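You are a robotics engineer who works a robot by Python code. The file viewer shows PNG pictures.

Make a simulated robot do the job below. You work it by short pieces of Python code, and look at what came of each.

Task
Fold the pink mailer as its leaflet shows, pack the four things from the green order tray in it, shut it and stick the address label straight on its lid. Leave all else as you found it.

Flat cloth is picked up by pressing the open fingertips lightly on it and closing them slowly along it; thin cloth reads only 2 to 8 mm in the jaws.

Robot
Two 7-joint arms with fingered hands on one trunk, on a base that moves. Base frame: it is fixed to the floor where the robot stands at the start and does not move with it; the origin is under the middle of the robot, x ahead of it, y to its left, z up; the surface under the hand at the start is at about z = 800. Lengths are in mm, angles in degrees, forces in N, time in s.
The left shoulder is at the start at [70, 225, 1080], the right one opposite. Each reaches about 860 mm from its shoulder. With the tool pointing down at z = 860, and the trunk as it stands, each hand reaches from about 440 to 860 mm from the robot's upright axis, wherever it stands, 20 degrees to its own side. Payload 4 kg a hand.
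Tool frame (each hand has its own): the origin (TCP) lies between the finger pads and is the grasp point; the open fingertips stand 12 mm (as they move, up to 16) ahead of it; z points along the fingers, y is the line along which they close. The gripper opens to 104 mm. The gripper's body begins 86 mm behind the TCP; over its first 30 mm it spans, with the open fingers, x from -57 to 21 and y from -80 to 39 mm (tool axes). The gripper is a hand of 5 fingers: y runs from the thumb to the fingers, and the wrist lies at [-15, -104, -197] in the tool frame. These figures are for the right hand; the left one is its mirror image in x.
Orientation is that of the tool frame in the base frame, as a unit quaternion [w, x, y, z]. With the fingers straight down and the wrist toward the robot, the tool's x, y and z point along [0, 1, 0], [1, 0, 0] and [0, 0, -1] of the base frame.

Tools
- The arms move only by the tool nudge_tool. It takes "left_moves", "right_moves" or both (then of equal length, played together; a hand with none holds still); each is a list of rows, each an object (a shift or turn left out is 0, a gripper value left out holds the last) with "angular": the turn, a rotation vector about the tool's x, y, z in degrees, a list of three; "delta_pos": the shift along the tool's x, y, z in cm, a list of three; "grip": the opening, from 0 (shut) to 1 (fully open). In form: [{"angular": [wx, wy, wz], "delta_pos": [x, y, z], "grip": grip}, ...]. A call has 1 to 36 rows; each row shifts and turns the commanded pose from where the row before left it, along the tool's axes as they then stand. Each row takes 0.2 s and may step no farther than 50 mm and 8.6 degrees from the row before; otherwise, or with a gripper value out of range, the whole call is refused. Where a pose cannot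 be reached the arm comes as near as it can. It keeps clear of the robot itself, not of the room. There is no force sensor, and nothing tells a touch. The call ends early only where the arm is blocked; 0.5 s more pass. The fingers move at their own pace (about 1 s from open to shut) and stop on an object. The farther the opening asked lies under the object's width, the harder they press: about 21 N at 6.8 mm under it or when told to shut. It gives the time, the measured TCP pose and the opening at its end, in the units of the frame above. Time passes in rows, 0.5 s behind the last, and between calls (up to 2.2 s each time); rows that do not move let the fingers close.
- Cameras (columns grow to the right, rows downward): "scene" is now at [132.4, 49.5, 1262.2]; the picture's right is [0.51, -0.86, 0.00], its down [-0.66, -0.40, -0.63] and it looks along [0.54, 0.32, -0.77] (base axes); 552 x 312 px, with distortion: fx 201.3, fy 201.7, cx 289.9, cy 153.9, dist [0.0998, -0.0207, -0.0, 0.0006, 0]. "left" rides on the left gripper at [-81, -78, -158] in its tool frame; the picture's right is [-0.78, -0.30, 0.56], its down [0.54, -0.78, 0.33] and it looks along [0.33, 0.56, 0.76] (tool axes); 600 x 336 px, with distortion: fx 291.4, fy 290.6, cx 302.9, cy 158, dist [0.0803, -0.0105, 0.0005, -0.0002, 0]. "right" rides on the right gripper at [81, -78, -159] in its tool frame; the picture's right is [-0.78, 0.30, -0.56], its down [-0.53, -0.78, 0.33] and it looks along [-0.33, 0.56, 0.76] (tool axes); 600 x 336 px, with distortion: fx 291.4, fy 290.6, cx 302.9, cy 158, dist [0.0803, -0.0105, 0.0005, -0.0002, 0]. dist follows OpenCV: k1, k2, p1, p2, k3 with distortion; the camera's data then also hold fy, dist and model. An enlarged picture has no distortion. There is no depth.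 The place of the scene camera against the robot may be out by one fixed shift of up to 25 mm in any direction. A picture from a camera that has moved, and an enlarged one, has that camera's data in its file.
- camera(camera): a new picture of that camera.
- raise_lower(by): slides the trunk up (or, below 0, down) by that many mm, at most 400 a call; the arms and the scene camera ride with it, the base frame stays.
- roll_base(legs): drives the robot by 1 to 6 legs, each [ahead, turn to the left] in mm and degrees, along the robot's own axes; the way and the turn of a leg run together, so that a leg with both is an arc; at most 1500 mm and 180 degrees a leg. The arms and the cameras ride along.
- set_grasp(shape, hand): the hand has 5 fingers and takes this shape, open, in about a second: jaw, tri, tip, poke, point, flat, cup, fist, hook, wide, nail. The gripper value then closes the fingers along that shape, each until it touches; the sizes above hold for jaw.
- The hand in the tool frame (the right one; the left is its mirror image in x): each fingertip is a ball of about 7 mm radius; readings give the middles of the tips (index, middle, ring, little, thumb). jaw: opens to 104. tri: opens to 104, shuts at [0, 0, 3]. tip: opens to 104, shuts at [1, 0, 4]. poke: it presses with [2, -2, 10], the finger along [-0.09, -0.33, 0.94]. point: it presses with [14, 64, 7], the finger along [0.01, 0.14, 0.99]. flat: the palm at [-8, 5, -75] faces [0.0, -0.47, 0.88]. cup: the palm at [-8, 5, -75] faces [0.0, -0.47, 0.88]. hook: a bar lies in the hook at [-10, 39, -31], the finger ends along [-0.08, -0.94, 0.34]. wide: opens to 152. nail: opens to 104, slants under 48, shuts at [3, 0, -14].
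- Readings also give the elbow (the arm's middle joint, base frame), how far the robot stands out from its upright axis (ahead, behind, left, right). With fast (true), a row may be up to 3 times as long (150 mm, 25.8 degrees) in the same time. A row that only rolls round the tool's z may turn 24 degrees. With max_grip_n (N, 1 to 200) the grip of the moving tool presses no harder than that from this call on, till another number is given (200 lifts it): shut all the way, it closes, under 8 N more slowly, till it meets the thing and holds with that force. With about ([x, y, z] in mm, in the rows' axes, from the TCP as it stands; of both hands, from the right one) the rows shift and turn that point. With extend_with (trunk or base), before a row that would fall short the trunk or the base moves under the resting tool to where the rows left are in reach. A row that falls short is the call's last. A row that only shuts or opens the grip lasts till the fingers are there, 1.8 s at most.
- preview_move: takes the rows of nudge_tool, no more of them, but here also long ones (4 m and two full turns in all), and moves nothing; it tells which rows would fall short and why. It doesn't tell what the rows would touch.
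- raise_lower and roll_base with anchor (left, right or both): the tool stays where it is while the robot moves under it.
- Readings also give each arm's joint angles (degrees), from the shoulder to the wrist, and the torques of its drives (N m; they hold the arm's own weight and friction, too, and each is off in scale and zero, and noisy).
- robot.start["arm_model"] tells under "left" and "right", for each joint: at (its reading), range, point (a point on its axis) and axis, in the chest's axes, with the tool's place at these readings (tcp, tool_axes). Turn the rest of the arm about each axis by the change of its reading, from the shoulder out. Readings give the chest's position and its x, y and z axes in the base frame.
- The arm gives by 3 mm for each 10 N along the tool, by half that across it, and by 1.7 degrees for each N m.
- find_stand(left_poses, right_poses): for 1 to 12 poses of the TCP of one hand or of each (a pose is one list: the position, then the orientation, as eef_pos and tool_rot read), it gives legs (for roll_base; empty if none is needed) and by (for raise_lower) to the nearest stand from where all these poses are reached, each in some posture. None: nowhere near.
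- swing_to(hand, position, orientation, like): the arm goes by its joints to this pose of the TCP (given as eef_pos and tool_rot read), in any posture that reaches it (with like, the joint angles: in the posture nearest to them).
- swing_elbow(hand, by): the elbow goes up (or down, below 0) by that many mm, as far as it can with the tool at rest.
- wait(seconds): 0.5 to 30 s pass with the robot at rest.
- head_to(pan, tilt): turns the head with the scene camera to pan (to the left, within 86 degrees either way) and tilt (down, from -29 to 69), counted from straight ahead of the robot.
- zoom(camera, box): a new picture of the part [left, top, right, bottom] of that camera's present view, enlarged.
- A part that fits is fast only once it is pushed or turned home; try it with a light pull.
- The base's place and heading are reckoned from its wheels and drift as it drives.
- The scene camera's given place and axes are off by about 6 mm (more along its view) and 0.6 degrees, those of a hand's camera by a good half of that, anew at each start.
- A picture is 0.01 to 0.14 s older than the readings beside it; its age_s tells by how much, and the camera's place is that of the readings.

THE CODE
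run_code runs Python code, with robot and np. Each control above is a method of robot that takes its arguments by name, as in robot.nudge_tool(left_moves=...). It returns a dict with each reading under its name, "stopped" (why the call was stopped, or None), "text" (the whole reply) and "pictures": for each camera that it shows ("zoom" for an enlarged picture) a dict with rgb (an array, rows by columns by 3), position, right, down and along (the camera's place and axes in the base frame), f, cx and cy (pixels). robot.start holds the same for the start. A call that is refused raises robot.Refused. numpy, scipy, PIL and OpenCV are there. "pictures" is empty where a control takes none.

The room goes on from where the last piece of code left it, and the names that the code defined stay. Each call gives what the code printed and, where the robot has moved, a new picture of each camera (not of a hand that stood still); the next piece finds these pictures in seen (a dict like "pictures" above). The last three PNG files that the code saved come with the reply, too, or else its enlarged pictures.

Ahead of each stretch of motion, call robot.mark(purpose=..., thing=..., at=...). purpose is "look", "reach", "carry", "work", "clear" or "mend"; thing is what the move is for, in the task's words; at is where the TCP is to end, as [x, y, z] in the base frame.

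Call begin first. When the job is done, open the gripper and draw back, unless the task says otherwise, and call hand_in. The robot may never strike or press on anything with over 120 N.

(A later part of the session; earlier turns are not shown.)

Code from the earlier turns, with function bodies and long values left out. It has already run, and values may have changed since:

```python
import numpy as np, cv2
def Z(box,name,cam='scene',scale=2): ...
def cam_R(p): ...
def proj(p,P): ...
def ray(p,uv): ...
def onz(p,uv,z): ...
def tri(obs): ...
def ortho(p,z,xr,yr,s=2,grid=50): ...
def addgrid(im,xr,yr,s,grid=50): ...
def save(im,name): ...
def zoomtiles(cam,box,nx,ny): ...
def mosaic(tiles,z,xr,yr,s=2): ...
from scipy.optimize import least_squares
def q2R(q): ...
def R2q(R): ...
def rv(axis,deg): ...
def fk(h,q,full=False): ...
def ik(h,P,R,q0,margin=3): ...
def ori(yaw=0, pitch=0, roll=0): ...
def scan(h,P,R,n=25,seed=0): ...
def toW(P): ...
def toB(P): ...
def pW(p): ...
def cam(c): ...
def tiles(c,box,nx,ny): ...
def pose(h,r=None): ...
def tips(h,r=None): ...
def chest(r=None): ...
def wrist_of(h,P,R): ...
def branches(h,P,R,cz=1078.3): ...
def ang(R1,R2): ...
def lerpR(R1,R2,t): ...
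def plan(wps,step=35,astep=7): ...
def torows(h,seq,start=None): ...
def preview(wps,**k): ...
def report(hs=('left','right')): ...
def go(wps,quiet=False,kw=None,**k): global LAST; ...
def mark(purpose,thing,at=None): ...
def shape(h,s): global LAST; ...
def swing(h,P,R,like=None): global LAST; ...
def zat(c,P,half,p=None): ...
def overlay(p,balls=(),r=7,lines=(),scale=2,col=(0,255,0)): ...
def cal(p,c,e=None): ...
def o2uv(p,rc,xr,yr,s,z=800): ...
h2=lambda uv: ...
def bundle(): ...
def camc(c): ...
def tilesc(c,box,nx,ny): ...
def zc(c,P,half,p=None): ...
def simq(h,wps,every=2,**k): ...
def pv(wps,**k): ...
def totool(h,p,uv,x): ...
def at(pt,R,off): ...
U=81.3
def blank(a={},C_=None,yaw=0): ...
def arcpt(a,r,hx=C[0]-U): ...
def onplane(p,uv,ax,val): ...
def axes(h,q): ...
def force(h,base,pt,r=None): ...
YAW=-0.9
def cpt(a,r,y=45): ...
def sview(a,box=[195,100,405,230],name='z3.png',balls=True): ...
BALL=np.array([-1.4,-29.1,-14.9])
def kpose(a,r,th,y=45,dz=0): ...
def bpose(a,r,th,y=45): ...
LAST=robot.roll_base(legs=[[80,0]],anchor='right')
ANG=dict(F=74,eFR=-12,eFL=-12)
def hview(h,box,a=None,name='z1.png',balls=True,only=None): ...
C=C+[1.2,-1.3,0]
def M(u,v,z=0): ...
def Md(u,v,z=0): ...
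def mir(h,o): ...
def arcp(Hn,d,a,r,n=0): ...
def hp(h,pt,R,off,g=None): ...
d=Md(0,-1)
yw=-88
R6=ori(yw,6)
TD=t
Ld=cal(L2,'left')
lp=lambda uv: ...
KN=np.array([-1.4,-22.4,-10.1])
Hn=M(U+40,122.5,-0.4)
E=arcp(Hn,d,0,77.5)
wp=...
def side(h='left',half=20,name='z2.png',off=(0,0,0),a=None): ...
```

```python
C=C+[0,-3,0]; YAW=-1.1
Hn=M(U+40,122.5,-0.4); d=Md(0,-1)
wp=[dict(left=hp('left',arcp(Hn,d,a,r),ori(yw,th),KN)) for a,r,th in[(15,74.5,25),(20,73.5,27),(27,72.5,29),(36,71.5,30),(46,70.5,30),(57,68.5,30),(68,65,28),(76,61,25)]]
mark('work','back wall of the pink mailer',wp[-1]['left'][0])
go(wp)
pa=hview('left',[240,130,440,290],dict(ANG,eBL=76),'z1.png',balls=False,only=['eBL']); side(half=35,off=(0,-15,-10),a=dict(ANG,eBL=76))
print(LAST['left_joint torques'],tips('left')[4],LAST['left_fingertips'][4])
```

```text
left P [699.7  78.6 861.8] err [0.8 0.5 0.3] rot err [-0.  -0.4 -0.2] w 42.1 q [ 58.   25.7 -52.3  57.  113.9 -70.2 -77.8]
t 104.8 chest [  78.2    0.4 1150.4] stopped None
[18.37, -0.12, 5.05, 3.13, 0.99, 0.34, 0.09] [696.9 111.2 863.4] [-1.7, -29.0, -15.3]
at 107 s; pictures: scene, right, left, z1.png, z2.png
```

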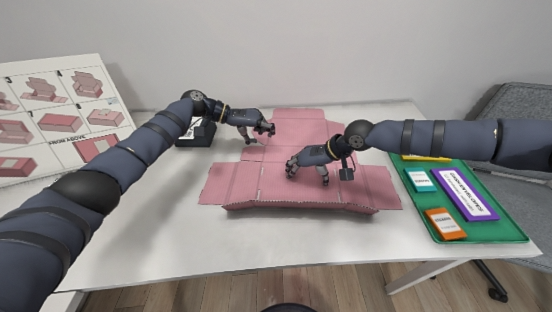

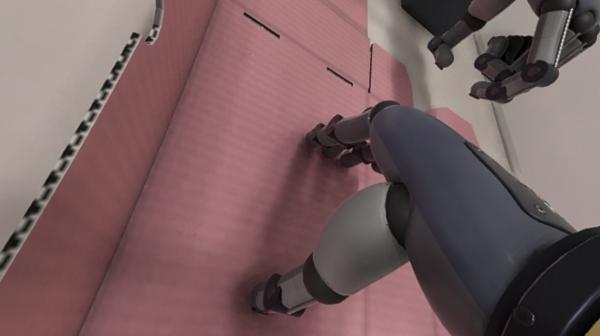

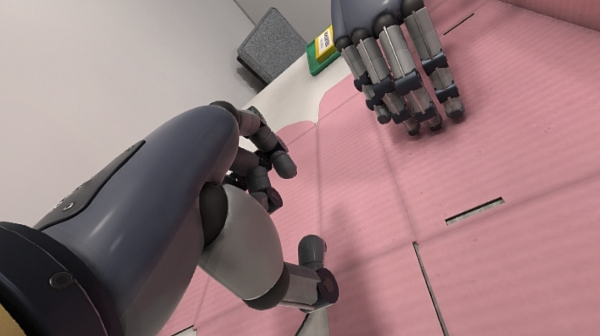

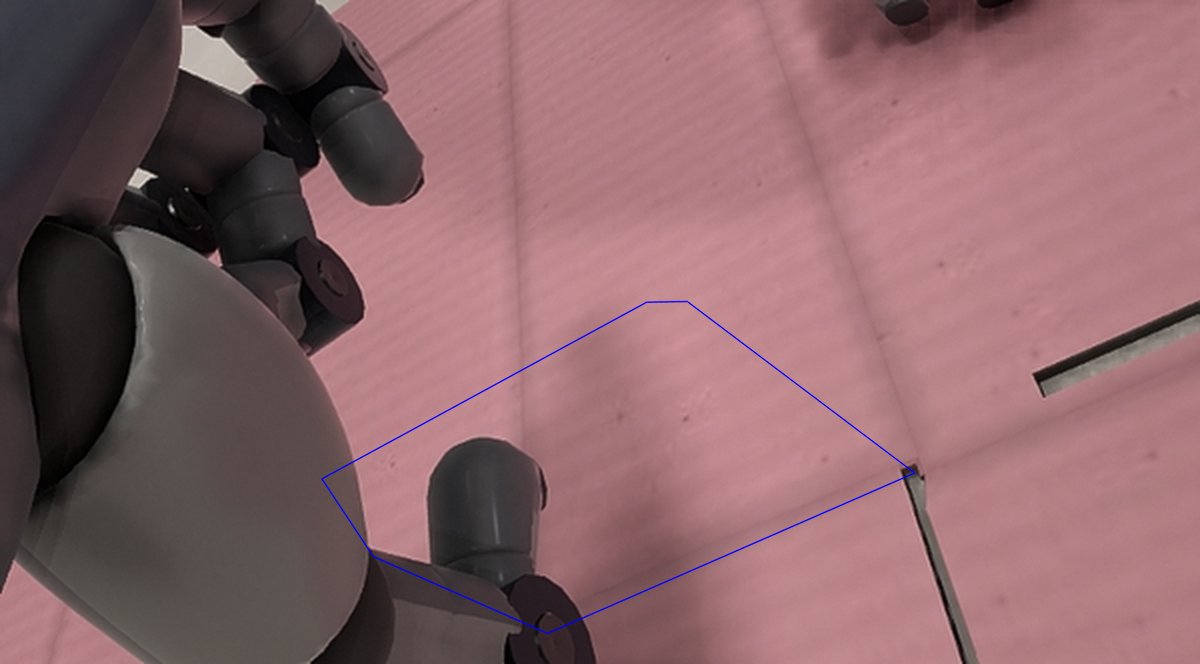

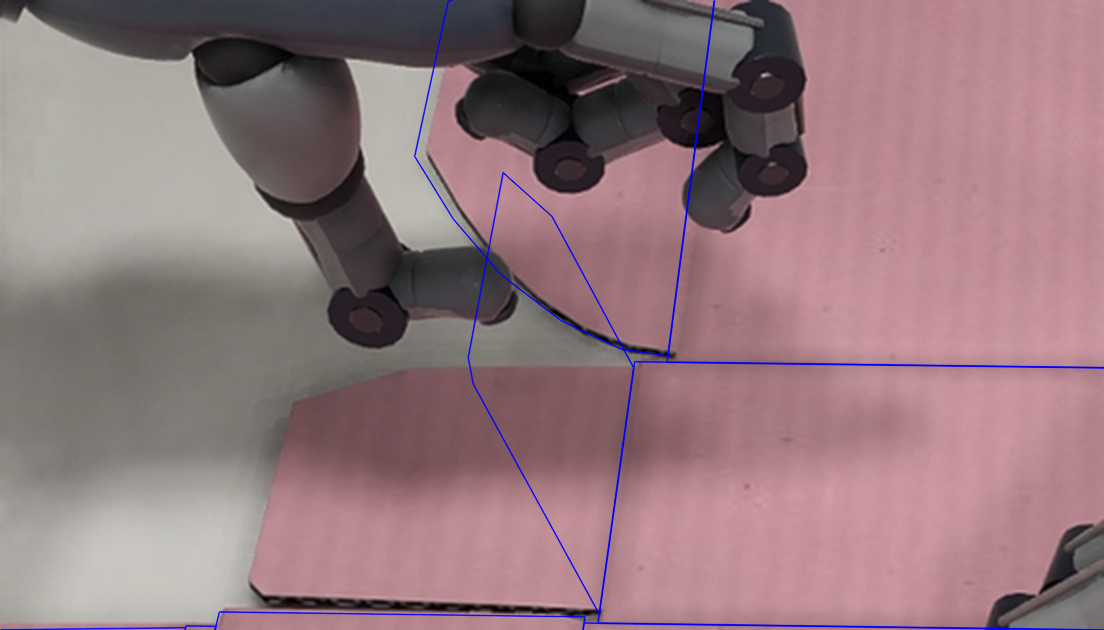

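```python
C=C+[0,-1.5,0]; YAW=-1.45
p=zc('scene',M(U+30,175),20,camc('scene')); save(overlay(p,lines=list(blank(ANG,C,YAW).values())+[blank(dict(eBL=4),C,YAW)['eBL']]),'z2.png')
pb=hview('right',[350,20,440,110],None,'z1.png',balls=False)
pc=sview(ANG,box=[190,100,410,225],balls=False)
print(LAST['right_fingertips'],tips('right'),pose('right')[0])
```

```text
[[6.3, 58.4, 2.9], [-10.6, 60.5, 3.3], [-28.0, 59.4, -0.1], [-43.0, 56.8, -19.0], [-0.5, -56.5, 0.3]] [[ 587.8   -2.6  810.1]
 [ 604.7   -4.8  809.9]
 [ 621.2  -10.2  813.5]
 [ 634.8  -16.8  832.5]
 [ 565.9 -115.7  810.3]] [579.4 -60.8 811.8]
at 111 s; pictures: z2.png, z1.png, z3.png
```

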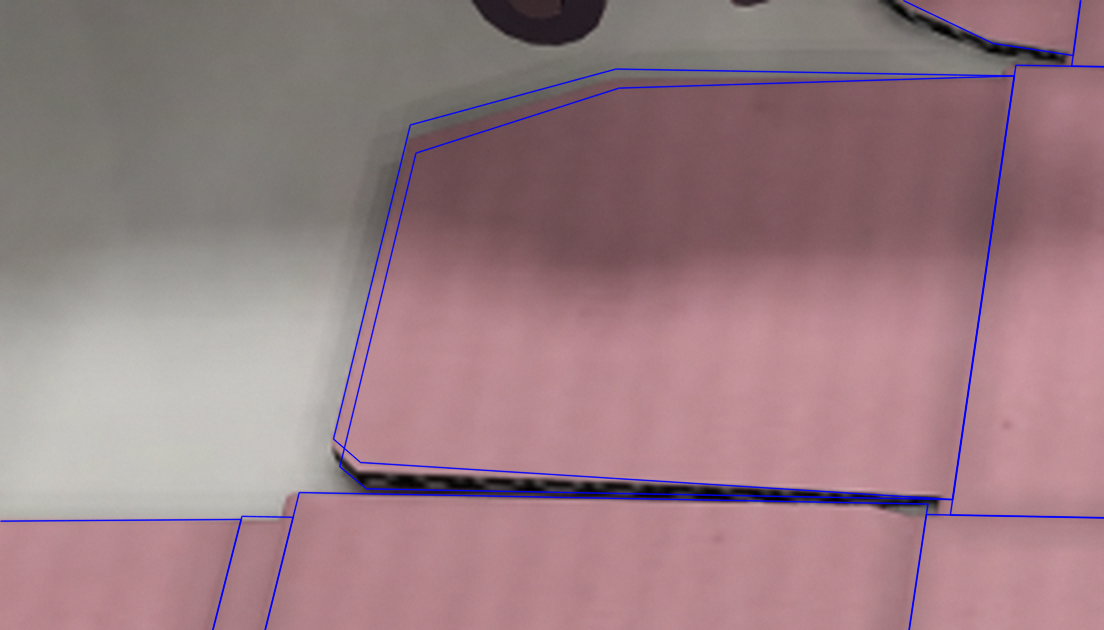

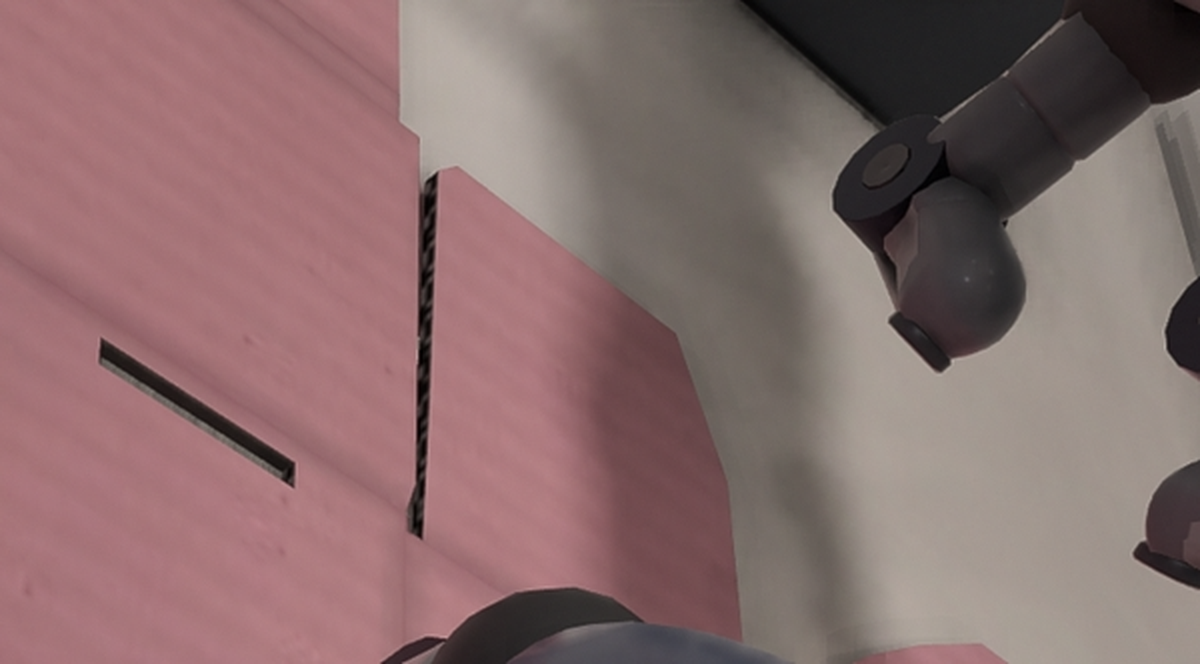

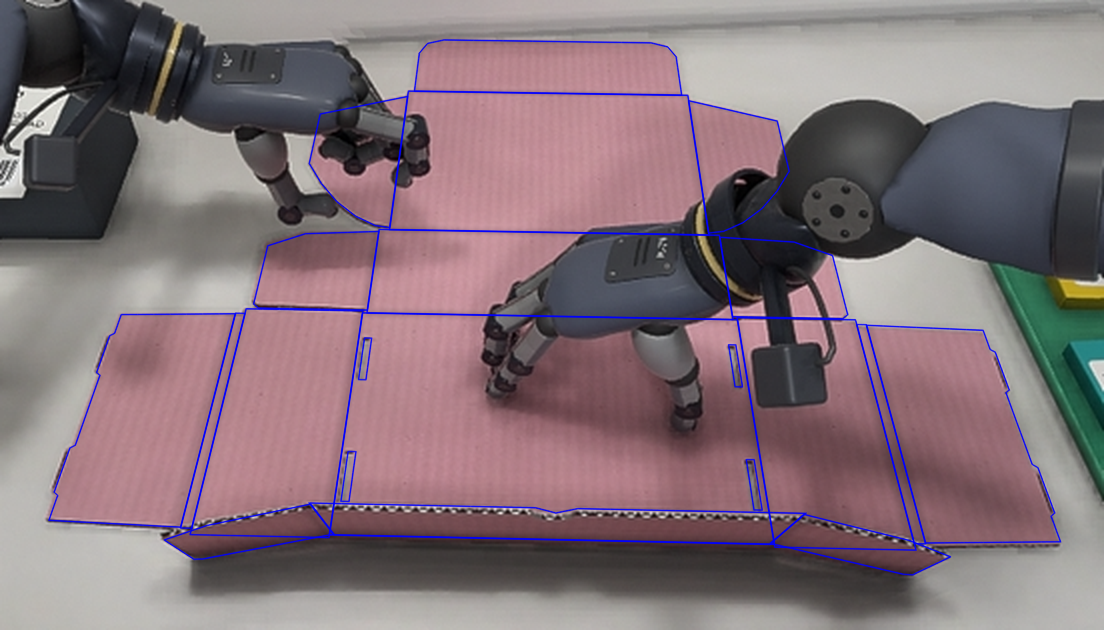

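```python
C=C+[0,0.8,0]; YAW=-1.35
KN=np.array([-1.4,-21.6,-11.2]); Hn=M(U+38,122.5,-0.4); d=Md(0,-1); E=arcp(Hn,d,0,77.5)
wp=[dict(left=hp('left',E-10*d+[0,0,35],ori(yw,14),BALL)),dict(left=hp('left',E-16*d+[0,0,14],R6,BALL)),
    dict(left=hp('left',E-13*d+[0,0,4.5],R6,BALL),n=2),
    dict(left=hp('left',arcp(Hn,d,1.3,71.5),R6,KN),n=4),dict(n=1)]
wp+=[dict(left=hp('left',arcp(Hn,d,a,r),ori(yw,th),KN)) for a,r,th in[(2,71,10),(3,70.5,14),(4.5,70,18),(7,69.5,22),(10,69,25),(14,68.5,27),(18,68,29),(23,67.5,31),(29,67,33),(35,66.5,34)]]
mark('mend','back wall of the pink mailer',wp[-1]['left'][0])
go(wp)
pa=hview('left',[260,180,390,290],None,'z1.png',balls=False); side(half=25,off=(0,-8,-5))
print(LAST['left_joint torques'],tips('left')[4],LAST['left_fingertips'][4])
```

```text
left P [698.5 116.2 842.8] err [ 0.1 -0.8 -0.1] rot err [-0.1 -0.1  0.2] w 41.5 q [ 53.5  26.2 -45.4  48.6 120.8 -76.2 -89.7]
t 115.9 chest [  78.    -0.3 1150.5] stopped None
[18.27, 0.41, 4.32, 3.48, 1.04, 0.06, 0.17] [695.7 147.4 839.7] [-1.6, -27.6, -14.9]
at 117 s; pictures: scene, right, left, z1.png, z2.png
```

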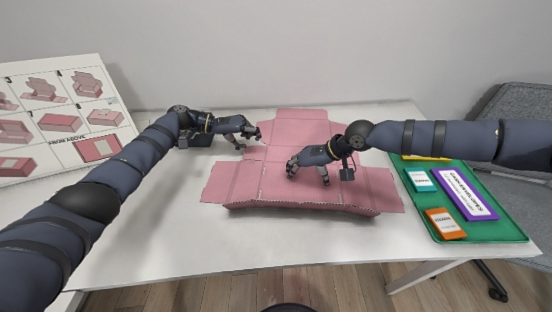

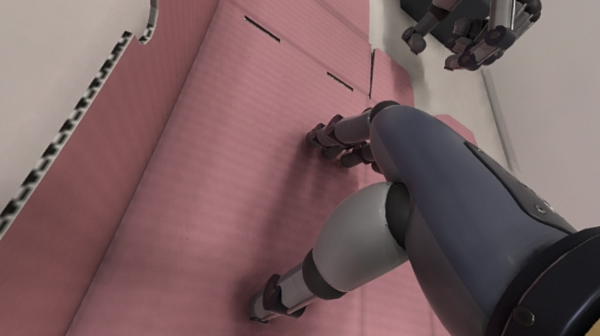

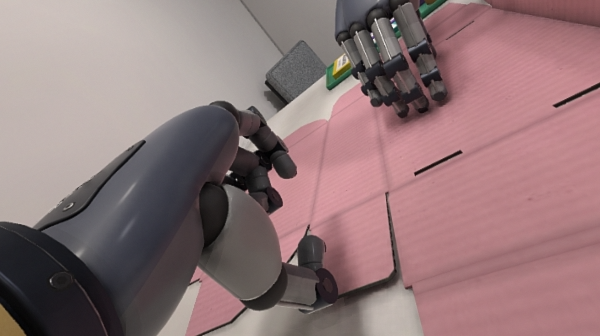

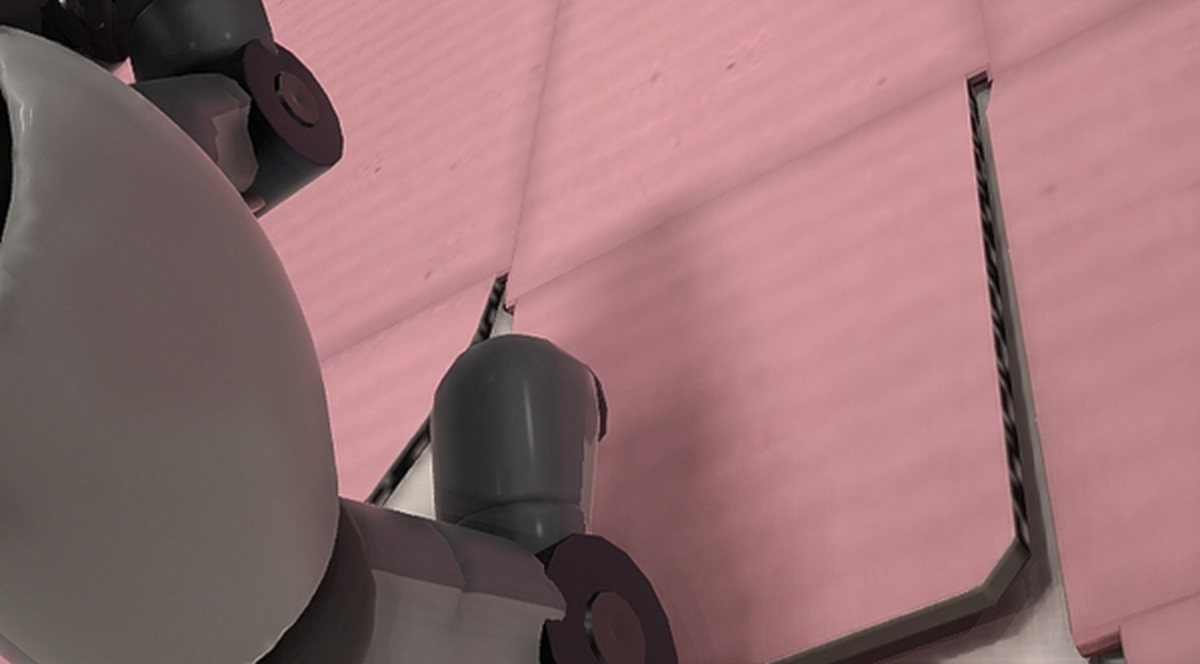

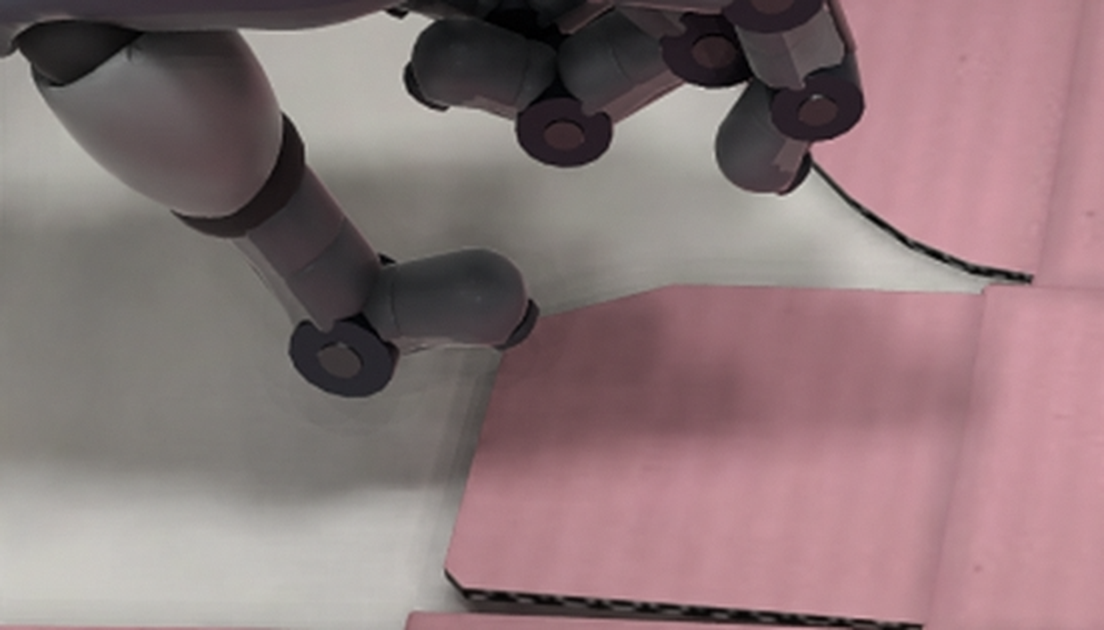

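```python
def fitblank(obs,free,a0,C0=None,yaw0=None,z=True):
    """obs: (pic, uv in 2x px, panel, (u,v) flat coords)"""
    C0=C if C0 is None else C0; yaw0=YAW if yaw0 is None else yaw0
    def f(x):
        a=dict(a0); a.update(zip(free,x[3:])); blank(a,np.array([x[0],x[1],C0[2]]),x[2]); r=[]
        for p,uv,n,q in obs:
            X=(blank.T[n]@np.array([q[0],q[1],q[2] if len(q)>2 else 0,1.]))[:3]
            r+=list((proj(p,X)-h2(uv))/p['f']*((X-p['position'])@p['along']))
        return np.array(r+[(x[0]-C0[0])*.02,(x[1]-C0[1])*.02,(x[2]-yaw0)*.05]+[(x[3+i]-a0.get(k,0))*.005 for i,k in enumerate(free)])
    s=least_squares(f,[C0[0],C0[1],yaw0]+[a0.get(k,0) for k in free])
    a=dict(a0);a.update(zip(free,np.round(s.x[3:],1)))
    print('C',s.x[:2],'yaw',round(s.x[2],2),{k:float(a[k]) for k in free},'res',np.abs(s.fun[:2*len(obs)]).max())
    return np.array([s.x[0],s.x[1],C0[2]]),s.x[2],a
pc=sview(None,box=[190,100,410,225],balls=False)
pa=hview('left',[290,120,600,330],None,'z1.png',balls=False)
```

```text
at 117 s; pictures: z3.png, z1.png
```

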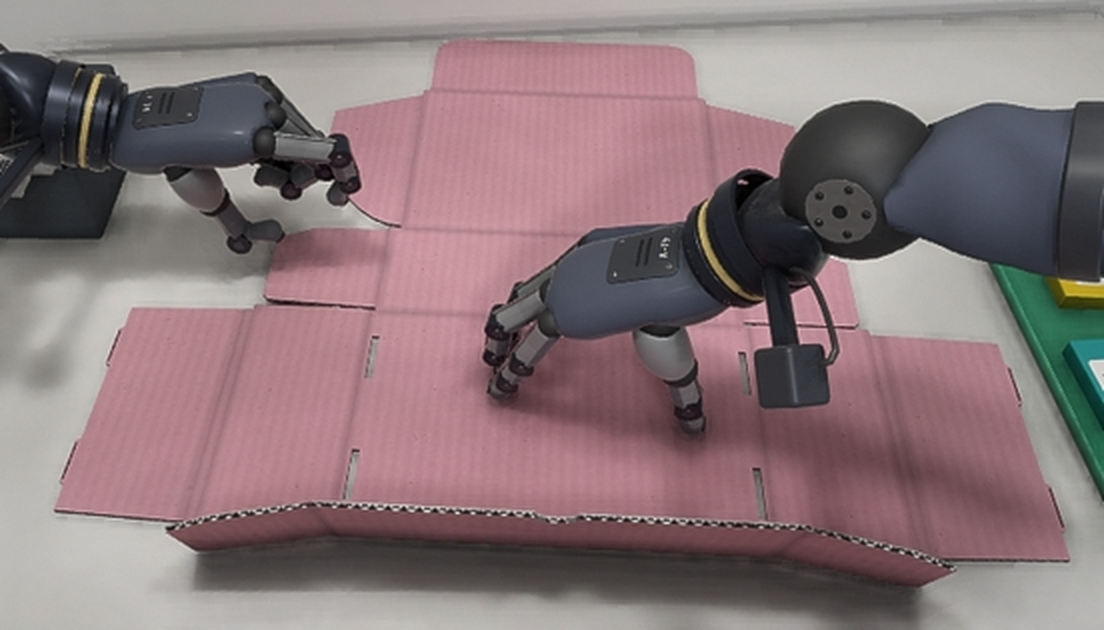

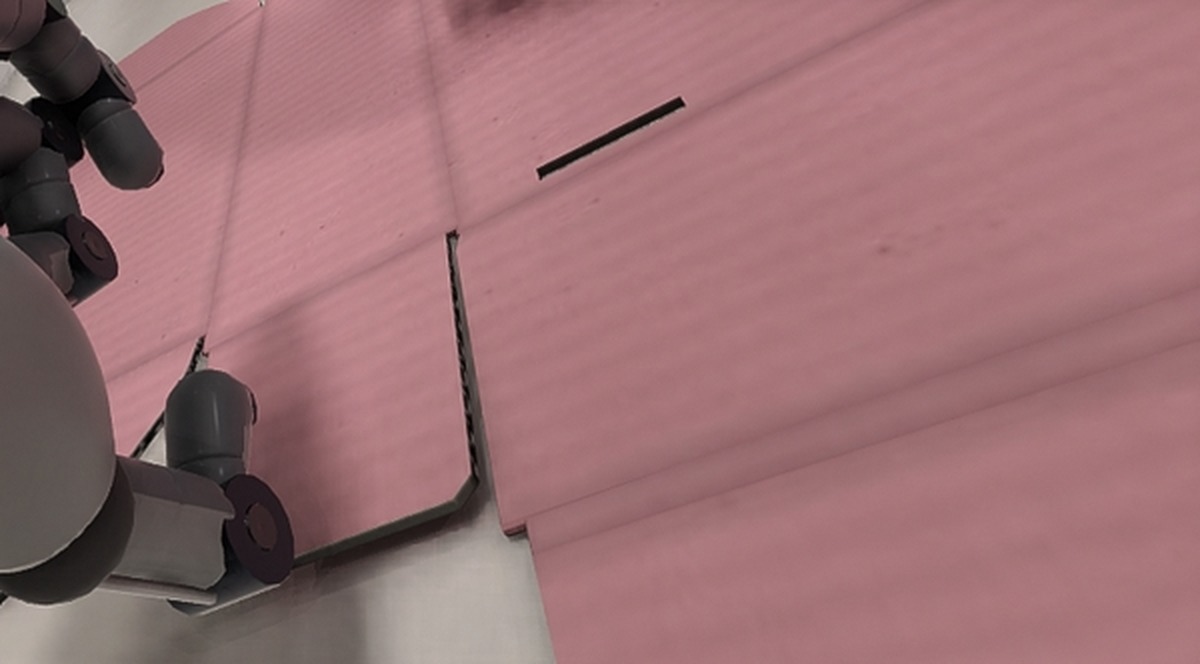

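```python
obs=[(pc,(132,308),'IL',(76,287)),(pc,(54,511),'IL',(-76,287)),(pc,(998,344),'IR',(76,-287)),(pc,(1070,559),'IR',(-76,-287)),(pc,(336,110),'wL',(U+78+128,183.5)),(pc,(424,90),'lid',(U+237,115)),(pc,(705,99),'lid',(U+237,-115)),
     (pc,(263,296),'eBL',(U+6,200)),(pc,(314,228),'eBL',(U+72.5,175))]
C1,Y1,A1=fitblank(obs,['eBL'],ANG)
obs2=[(pa,(537,170),'base',(60,117)),(pa,(681,96),'base',(26.5,117)),(pa,(504,531),'SL',(83,204.3)),(pa,(455,500),'eBL',(U+6,200)),(pa,(470,474),'eBL',(U+2.5,196)),(pa,(203,336),'wL',(U+80,115))]
C2,Y2,A2=fitblank(obs2,['eBL'],ANG,C1,Y1)
```

```text
C [569.6 -37.8] yaw -3.16 {'eBL': 3.1} res 1.935273668609416
C [566.9 -36.1] yaw -3.78 {'eBL': 4.0} res 0.6080398101554849
at 117 s; pictures: none, as the robot has not moved
```

```python
C=np.array([568.5,-37.0,802.4]); YAW=-3.3
TH=np.array([0.4,-59.3,2.0]); KP=TH+[0,8.2,1.2]
Hn=M(U+38,122.5,-0.4); d=Md(0,-1); E=arcp(Hn,d,0,77.5); yw=-91; print(E)
R4=ori(yw,4)
wp=[dict(left=hp('left',E-16*d+[0,0,38],ori(yw,20),TH,1.0),n=4),dict(left=hp('left',E-18*d+[0,0,16],R4,TH),right=((578,-62,806),ori(76,-0.5),None),n=3),
    dict(left=hp('left',E-14*d+[0,0,5],R4,TH),n=2),
    dict(left=hp('left',arcp(Hn,d,3,72),R4,KP),n=3),dict(n=1)]
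pv(wp)
mark('mend','back wall of the pink mailer',wp[-2]['left'][0])
go(wp)
pa=hview('left',[215,245,345,336],None,'z1.png',balls=False); side(half=25,off=(0,-20,0))
print(LAST['left_joint torques'],tips('left')[[0,4]],LAST['left_fingertips'][4],LAST['right_joint torques'])
print(force('right',[16.63,-0.72,8.51,0.2,0.11,0.68,-0.13],pose('right')[0]))
```

```text
[699.1 155.8 802. ]
13 rows; every row is in reach
left P [697.5 100.1 812.8] err [-0.   0.7  0.3] rot err [ 0.1 -0.   0.1] w 97.9 q [ 63.2  23.3 -62.5  55.1  99.5 -72.4 -71.3]
right P [579.  -61.  812.3] err [1.  1.  6.3] rot err [ 1.4 -1.  -0.4] w 99.0 q [  82.7   39.3 -105.8   99.5   94.2  -34.2  -22. ]
t 119.6 chest [  77.4   -1.  1152.4] stopped None
[18.42, -1.85, 5.43, 3.07, 0.92, 0.4, 0.16] [[696.9  45.4 813.4]
 [697.6 162.  807.9]] [-0.8, -62.0, 0.6] [11.29, -2.44, 4.1, 0.28, -0.19, -0.36, -0.15]
(array([ -0.7,   2.4, -12.4]), array([ 0.2, -0.8,  0.2,  0.1, -0.1, -0.1,  0. ]))
at 120 s; pictures: scene, left, z1.png, z2.png
```

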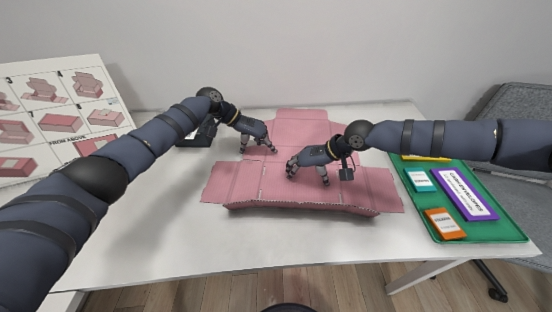

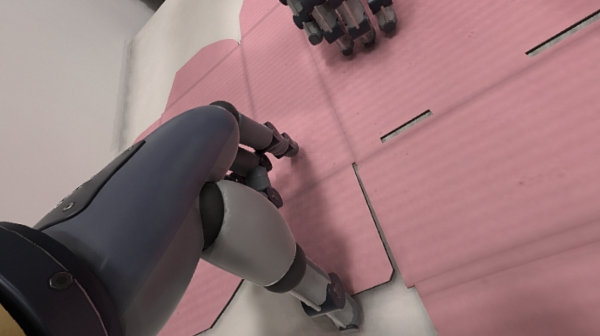

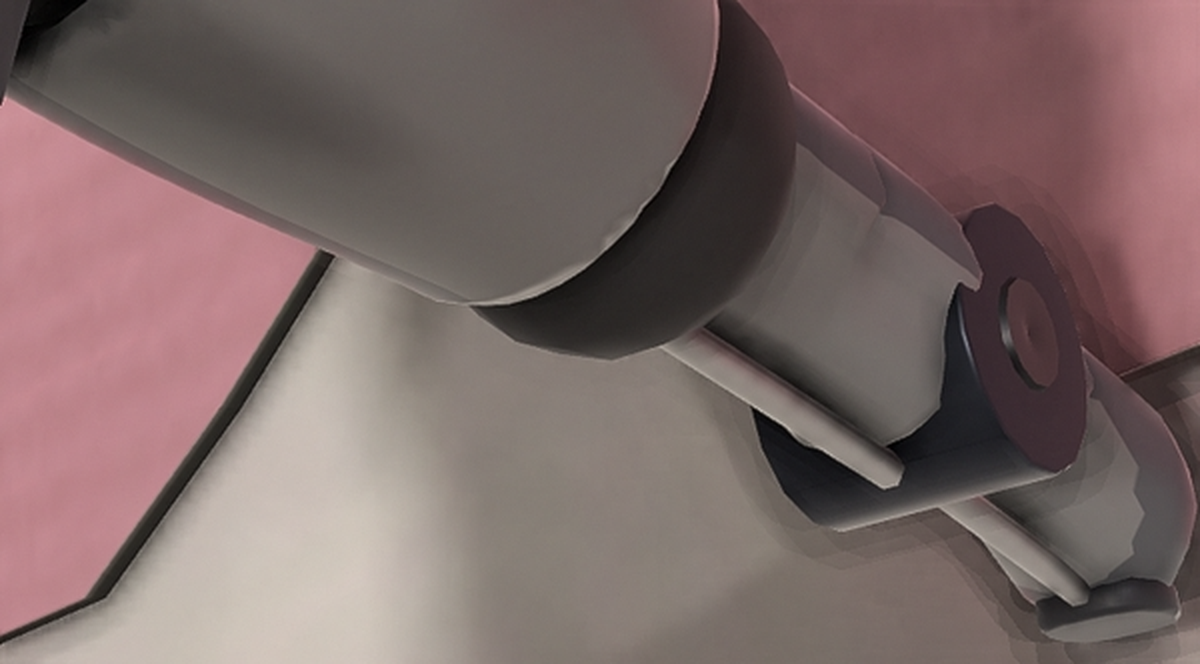

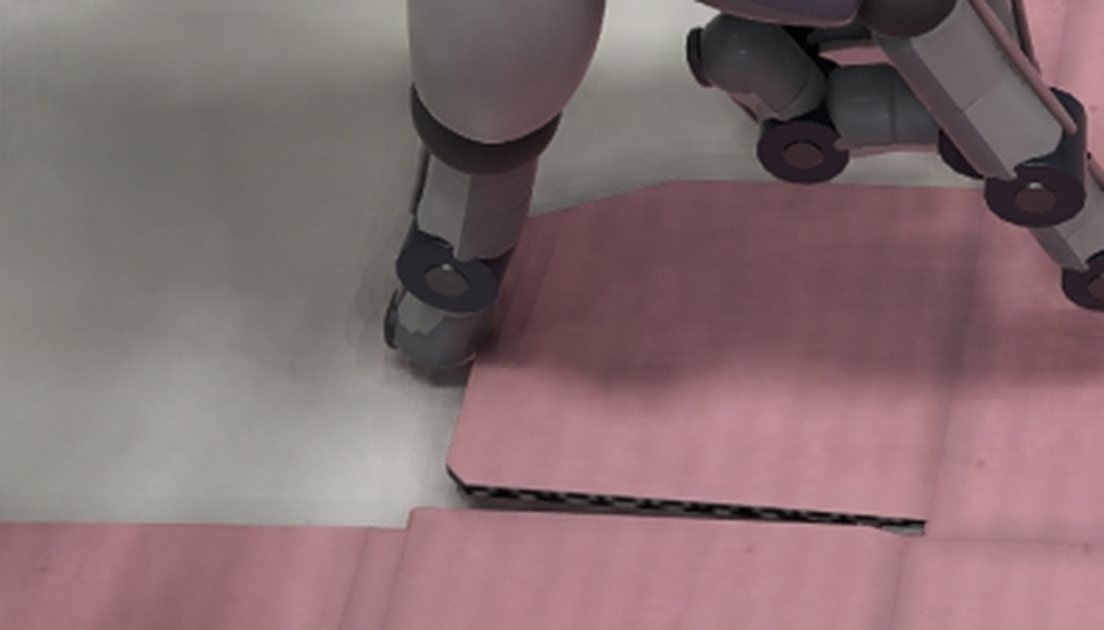

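```python
wp=[dict(left=hp('left',arcp(Hn,d,a,r),ori(yw,th),KP)) for a,r,th in[(3.5,71,9),(4.2,70.5,15),(5.2,70,21),(6.5,70,27),(8.5,70,32),(11,70,37),(14.5,70,41),(18.5,70,44)]]
mark('work','back wall of the pink mailer',wp[-1]['left'][0])
go(wp)
pa=hview('left',[215,245,345,336],None,'z1.png',balls=False); side(half=25,off=(0,-20,0))
print(LAST['left_joint torques'],tips('left')[[0,4]],LAST['left_fingertips'][4],LAST['right_joint torques'])
print(force('right',[16.63,-0.72,8.51,0.2,0.11,0.68,-0.13],pose('right')[0]))
```

```text
left P [698.  110.7 863.4] err [0.5 0.5 1.4] rot err [-0.  -0.2  0. ] w 95.1 q [ 54.7  22.1 -41.6  38.8 126.9 -84.6 -96.7]
t 122.0 chest [  77.7   -0.9 1152.1] stopped None
[18.38, -0.08, 3.42, 4.56, 1.01, 0.01, 0.2] [[697.2  68.4 899.8]
 [698.4 150.3 823. ]] [-0.4, -56.6, 1.5] [11.93, -2.74, 4.14, -0.23, -0.22, -0.43, -0.18]
(array([ -0.3,   1.8, -12.1]), array([ 0.6, -1.4,  0.1, -0.2, -0.1, -0.2,  0. ]))
at 122 s; pictures: scene, right, left, z1.png, z2.png
```

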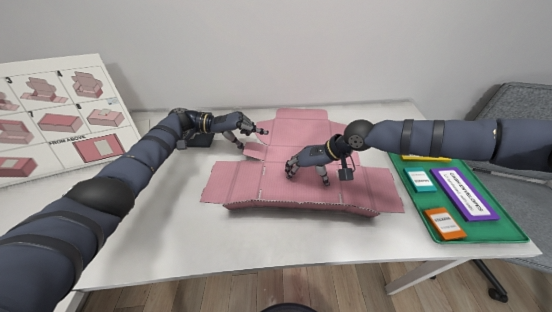

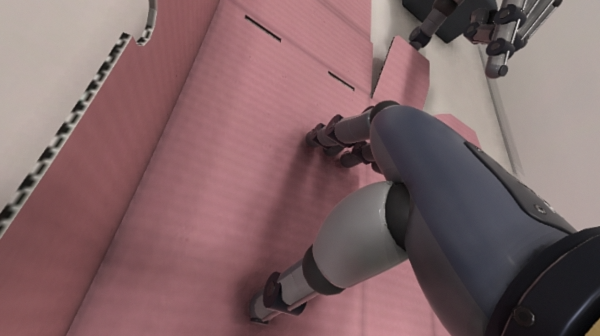

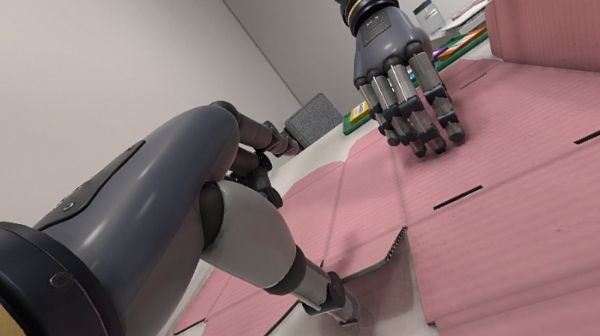

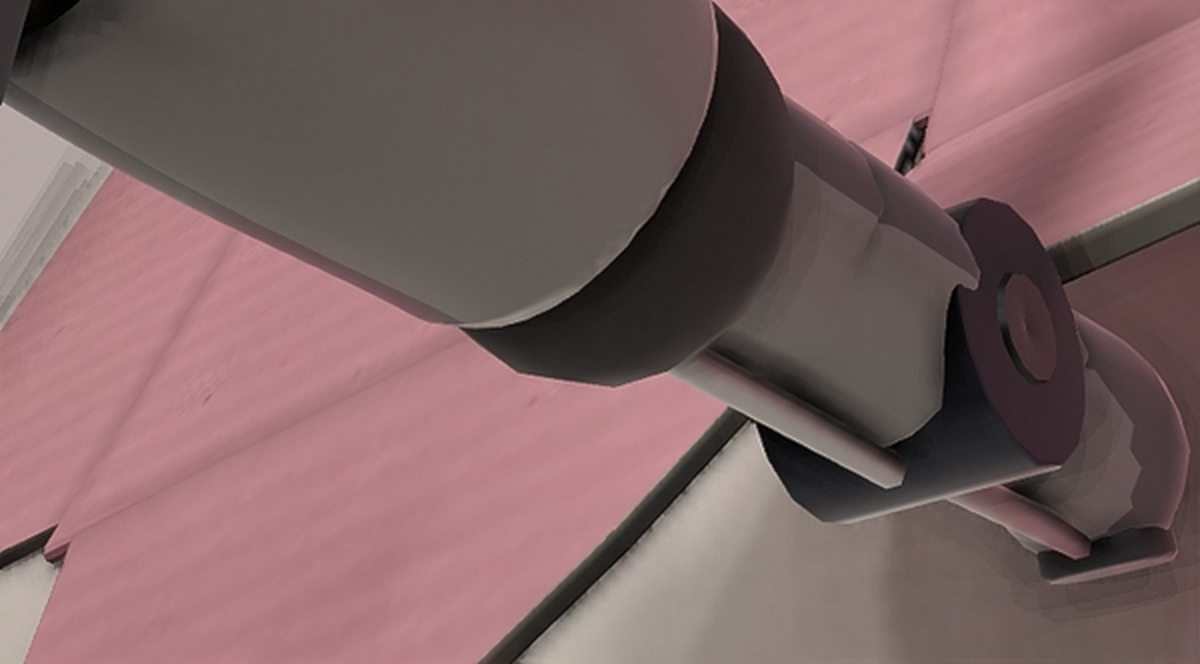

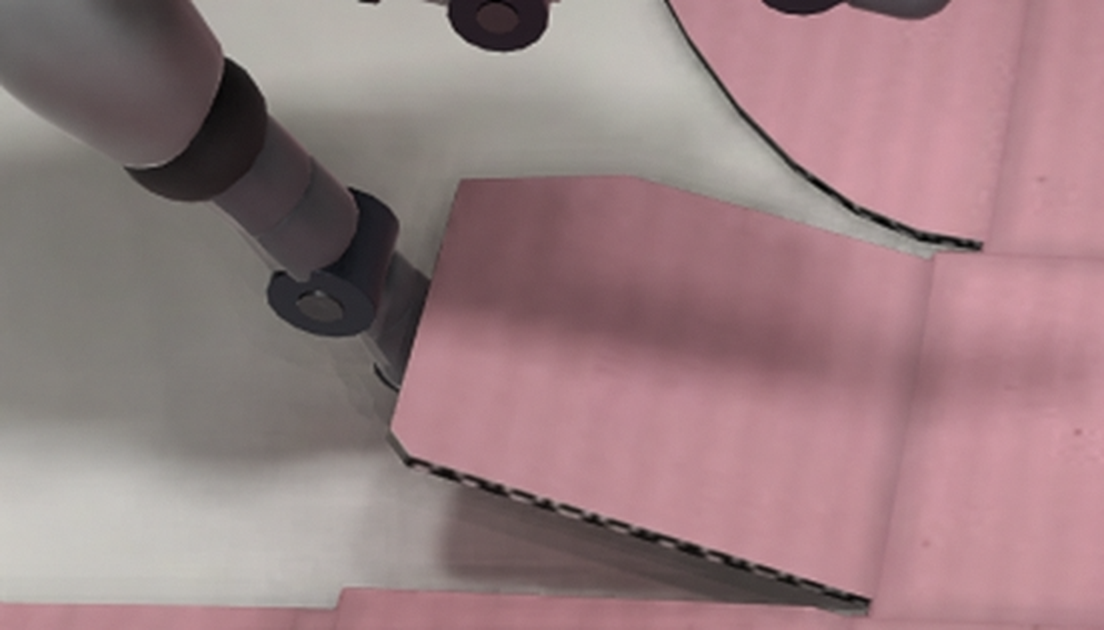

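```python
C=C+[0,-1.5,0]; YAW=-3.5
PIN=np.array([-2,0,-14.]); d=Md(0,-1)
Hw=lambda w:M(U+w,122.5,-0.4)
PP=M(U+50,123.8,61.5); R0=ori(-93,0)
wp=[dict(left=hp('left',arcp(Hw(w),d,a,r,11),ori(-92,th),TH)) for a,r,th,w in[(29,70,44,39),(38,65,38,42),(48,62,29,45),(56,60,19,48),(60,59,10,50)]]
wp+=[dict(left=hp('left',PP+20*d,R0,PIN,0.72),n=2),dict(left=(None,None,0.42),n=2),dict(left=hp('left',PP,R0,PIN,0.0),n=4),dict(n=2)]
mark('work','back wall of the pink mailer',at(PP,R0,PIN))
go(wp)
pa=hview('left',[200,90,440,290],dict(ANG,eBL=90),'z1.png',balls=False,only=['eBL']); side(half=35,off=(0,0,-10),a=dict(ANG,eBL=90))
print(LAST['left_fingertips'],tips('left')[[0,4]])
```

```text
left P [709.1  78.  849.5] err [ 0.   1.  -0.4] rot err [-0.1  0.   0.2] w 69.7 q [ 70.4  19.2 -67.3  52.3  99.7 -75.1 -68. ]
t 136.1 chest [  78.1    1.  1149.6] stopped None
[[-3.1, 12.5, -0.7], [9.4, -2.0, -58.8], [24.6, -3.3, -65.4], [37.1, -5.1, -70.6], [-1.7, -14.1, -0.5]] [[705.4  65.6 850.2]
 [708.1  92.1 850. ]]
at 138 s; pictures: scene, right, left, z1.png, z2.png
```

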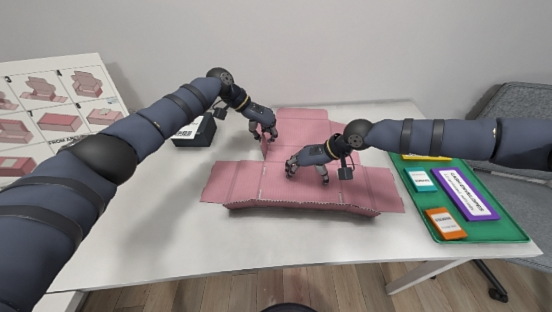

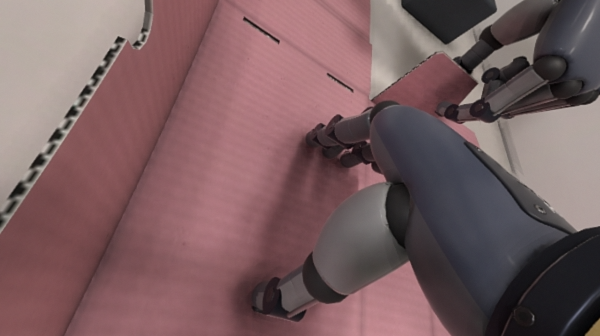

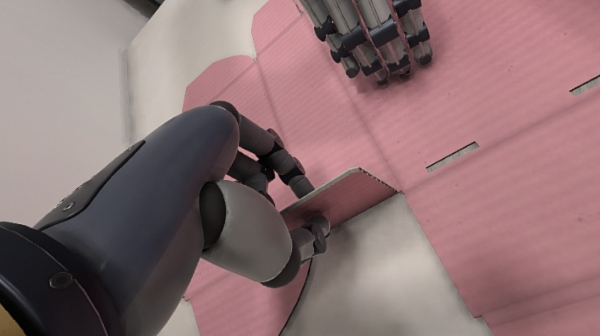

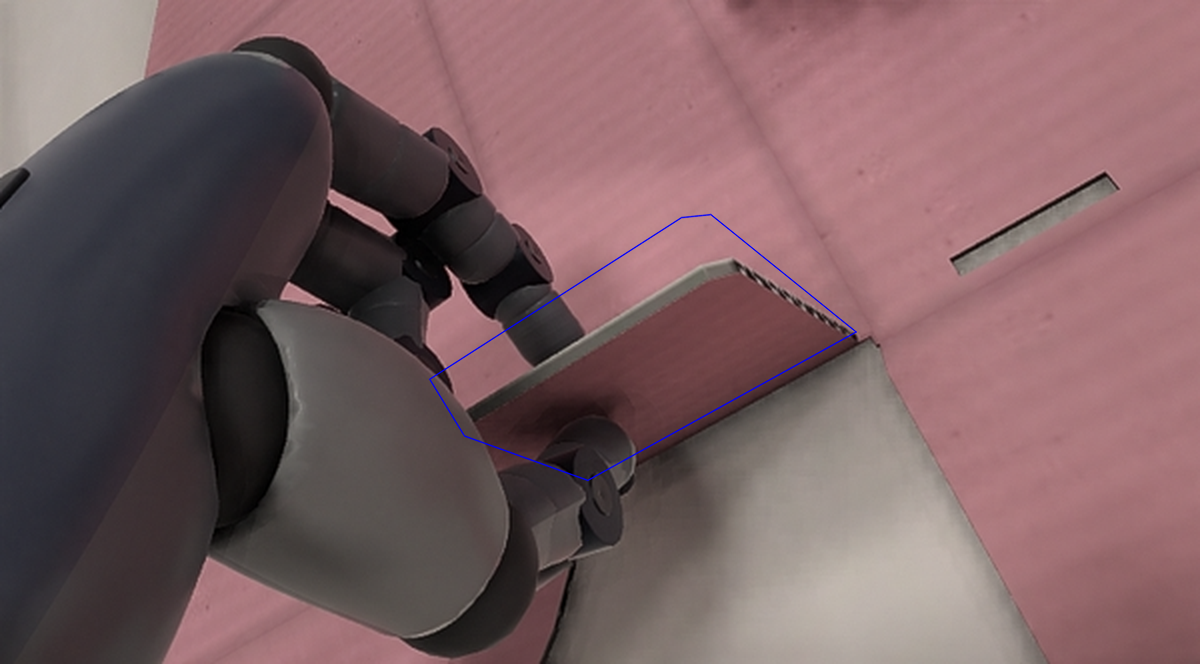

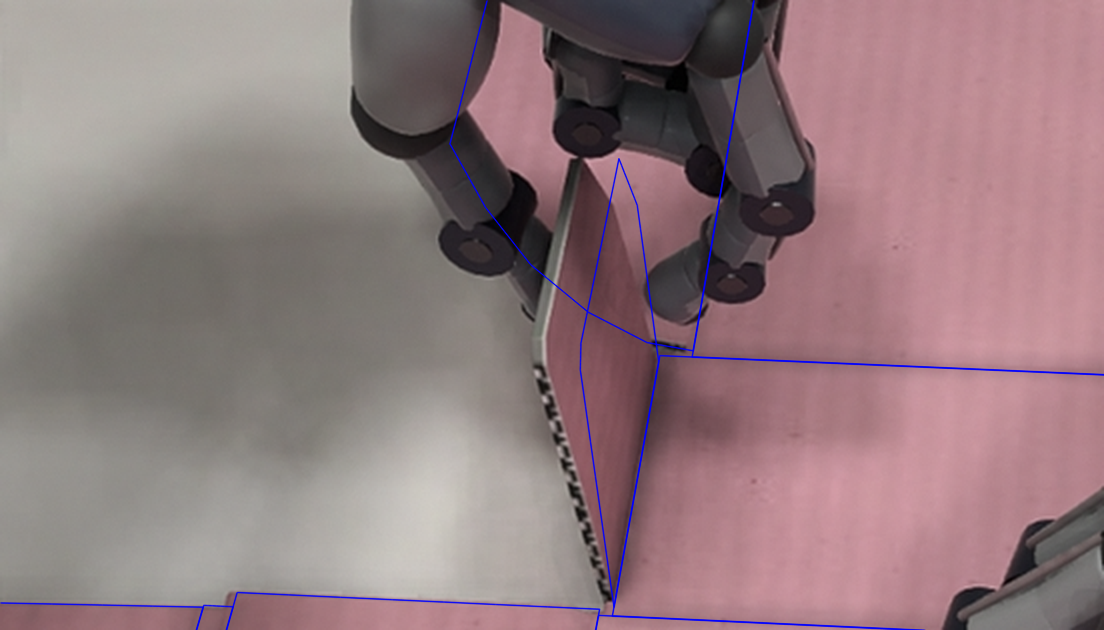

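```python
go([dict(left=(None,None,0.0),n=3)])
print(LAST['left_fingertips'],tips('left')[[0,4]])
side(half=35,off=(0,0,-10),a=dict(ANG,eBL=90))
```

```text
left P [709.2  77.9 849.7] err [ 0.1  0.9 -0.2] rot err [-0.1  0.   0.2] w 69.7 q [ 70.4  19.2 -67.3  52.3  99.7 -75.1 -67.9]
t 141.0 chest [  78.1    1.1 1149.6] stopped None
[[-3.1, 12.5, -0.7], [9.4, -2.0, -58.8], [24.6, -3.3, -65.4], [36.7, -5.3, -70.3], [-2.1, -12.5, -0.4]] [[705.5  65.5 850.4]
 [707.7  90.4 850.1]]
at 142 s; pictures: scene, right, z2.png
```

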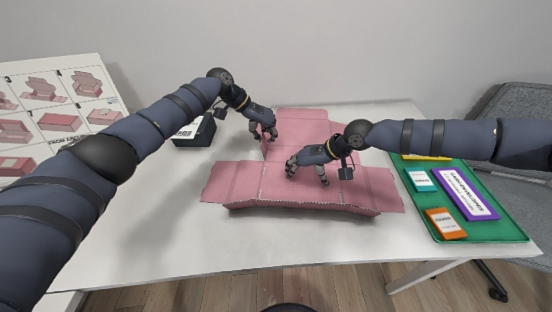

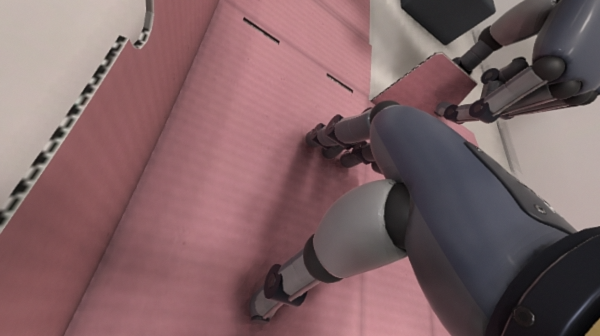

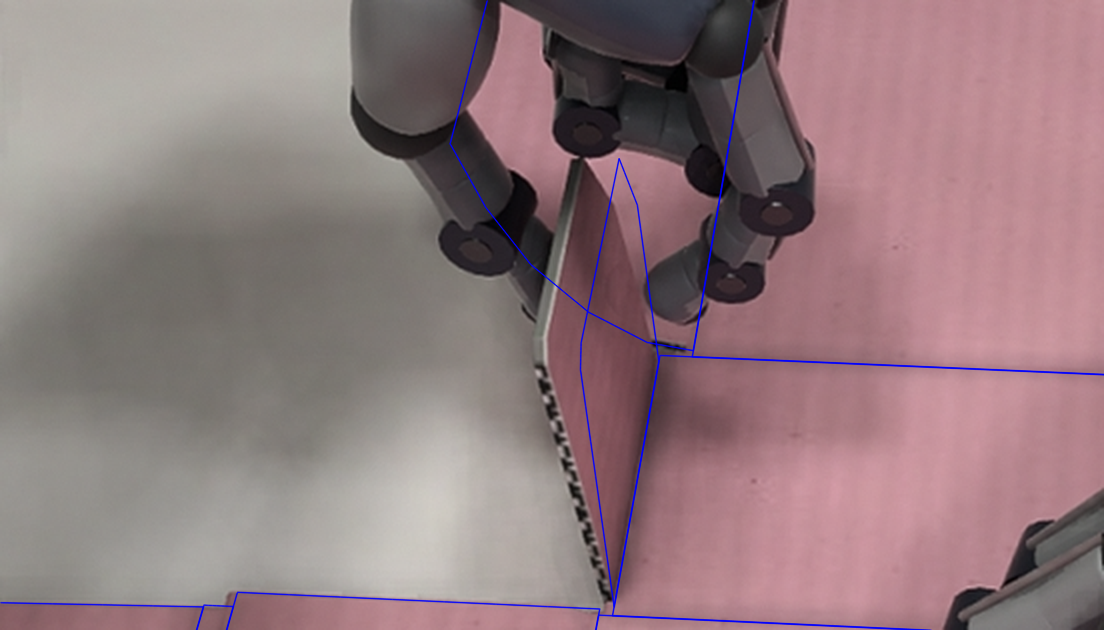

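```python
C=C+[0,0.8,0]
wp=[dict(left=hp('left',arcp(Hw(42),d,80,55,11),ori(-93,8),TH,1.0),n=5)]
wp+=[dict(left=hp('left',arcp(Hw(40),d,a,r,11),ori(-93,th),TH)) for a,r,th in[(98,58,8),(116,58,7),(134,58,6),(150,58,6)]]
mark('work','ear of the back wall',wp[-1]['left'][0])
go(wp)
side(half=35,off=(0,10,0),a=dict(ANG,eBL=150))
print(LAST['left_fingertips'],tips('left')[[0,4]],LAST['left_joint torques'],arcp(Hw(40),d,150,58,11))
```

```text
left P [691.  -26.3 848.8] err [ 0.2 -0.1  0.1] rot err [-0.2 -0.2  0.1] w 97.0 q [ 67.8  11.3 -66.9  53.2  99.3 -67.9 -63. ]
t 145.0 chest [  78.9    0.1 1154.1] stopped None
[[-0.1, 58.6, 2.0], [9.3, -4.3, -46.8], [24.9, -7.2, -55.0], [36.1, -8.3, -61.8], [0.2, -59.3, 2.3]] [[687.9 -84.7 853.1]
 [694.2  32.4 840.2]] [20.1, -3.36, 5.24, 2.95, 0.64, 0.57, 0.21] [694.3  32.5 840.5]
at 146 s; pictures: scene, left, z2.png
```

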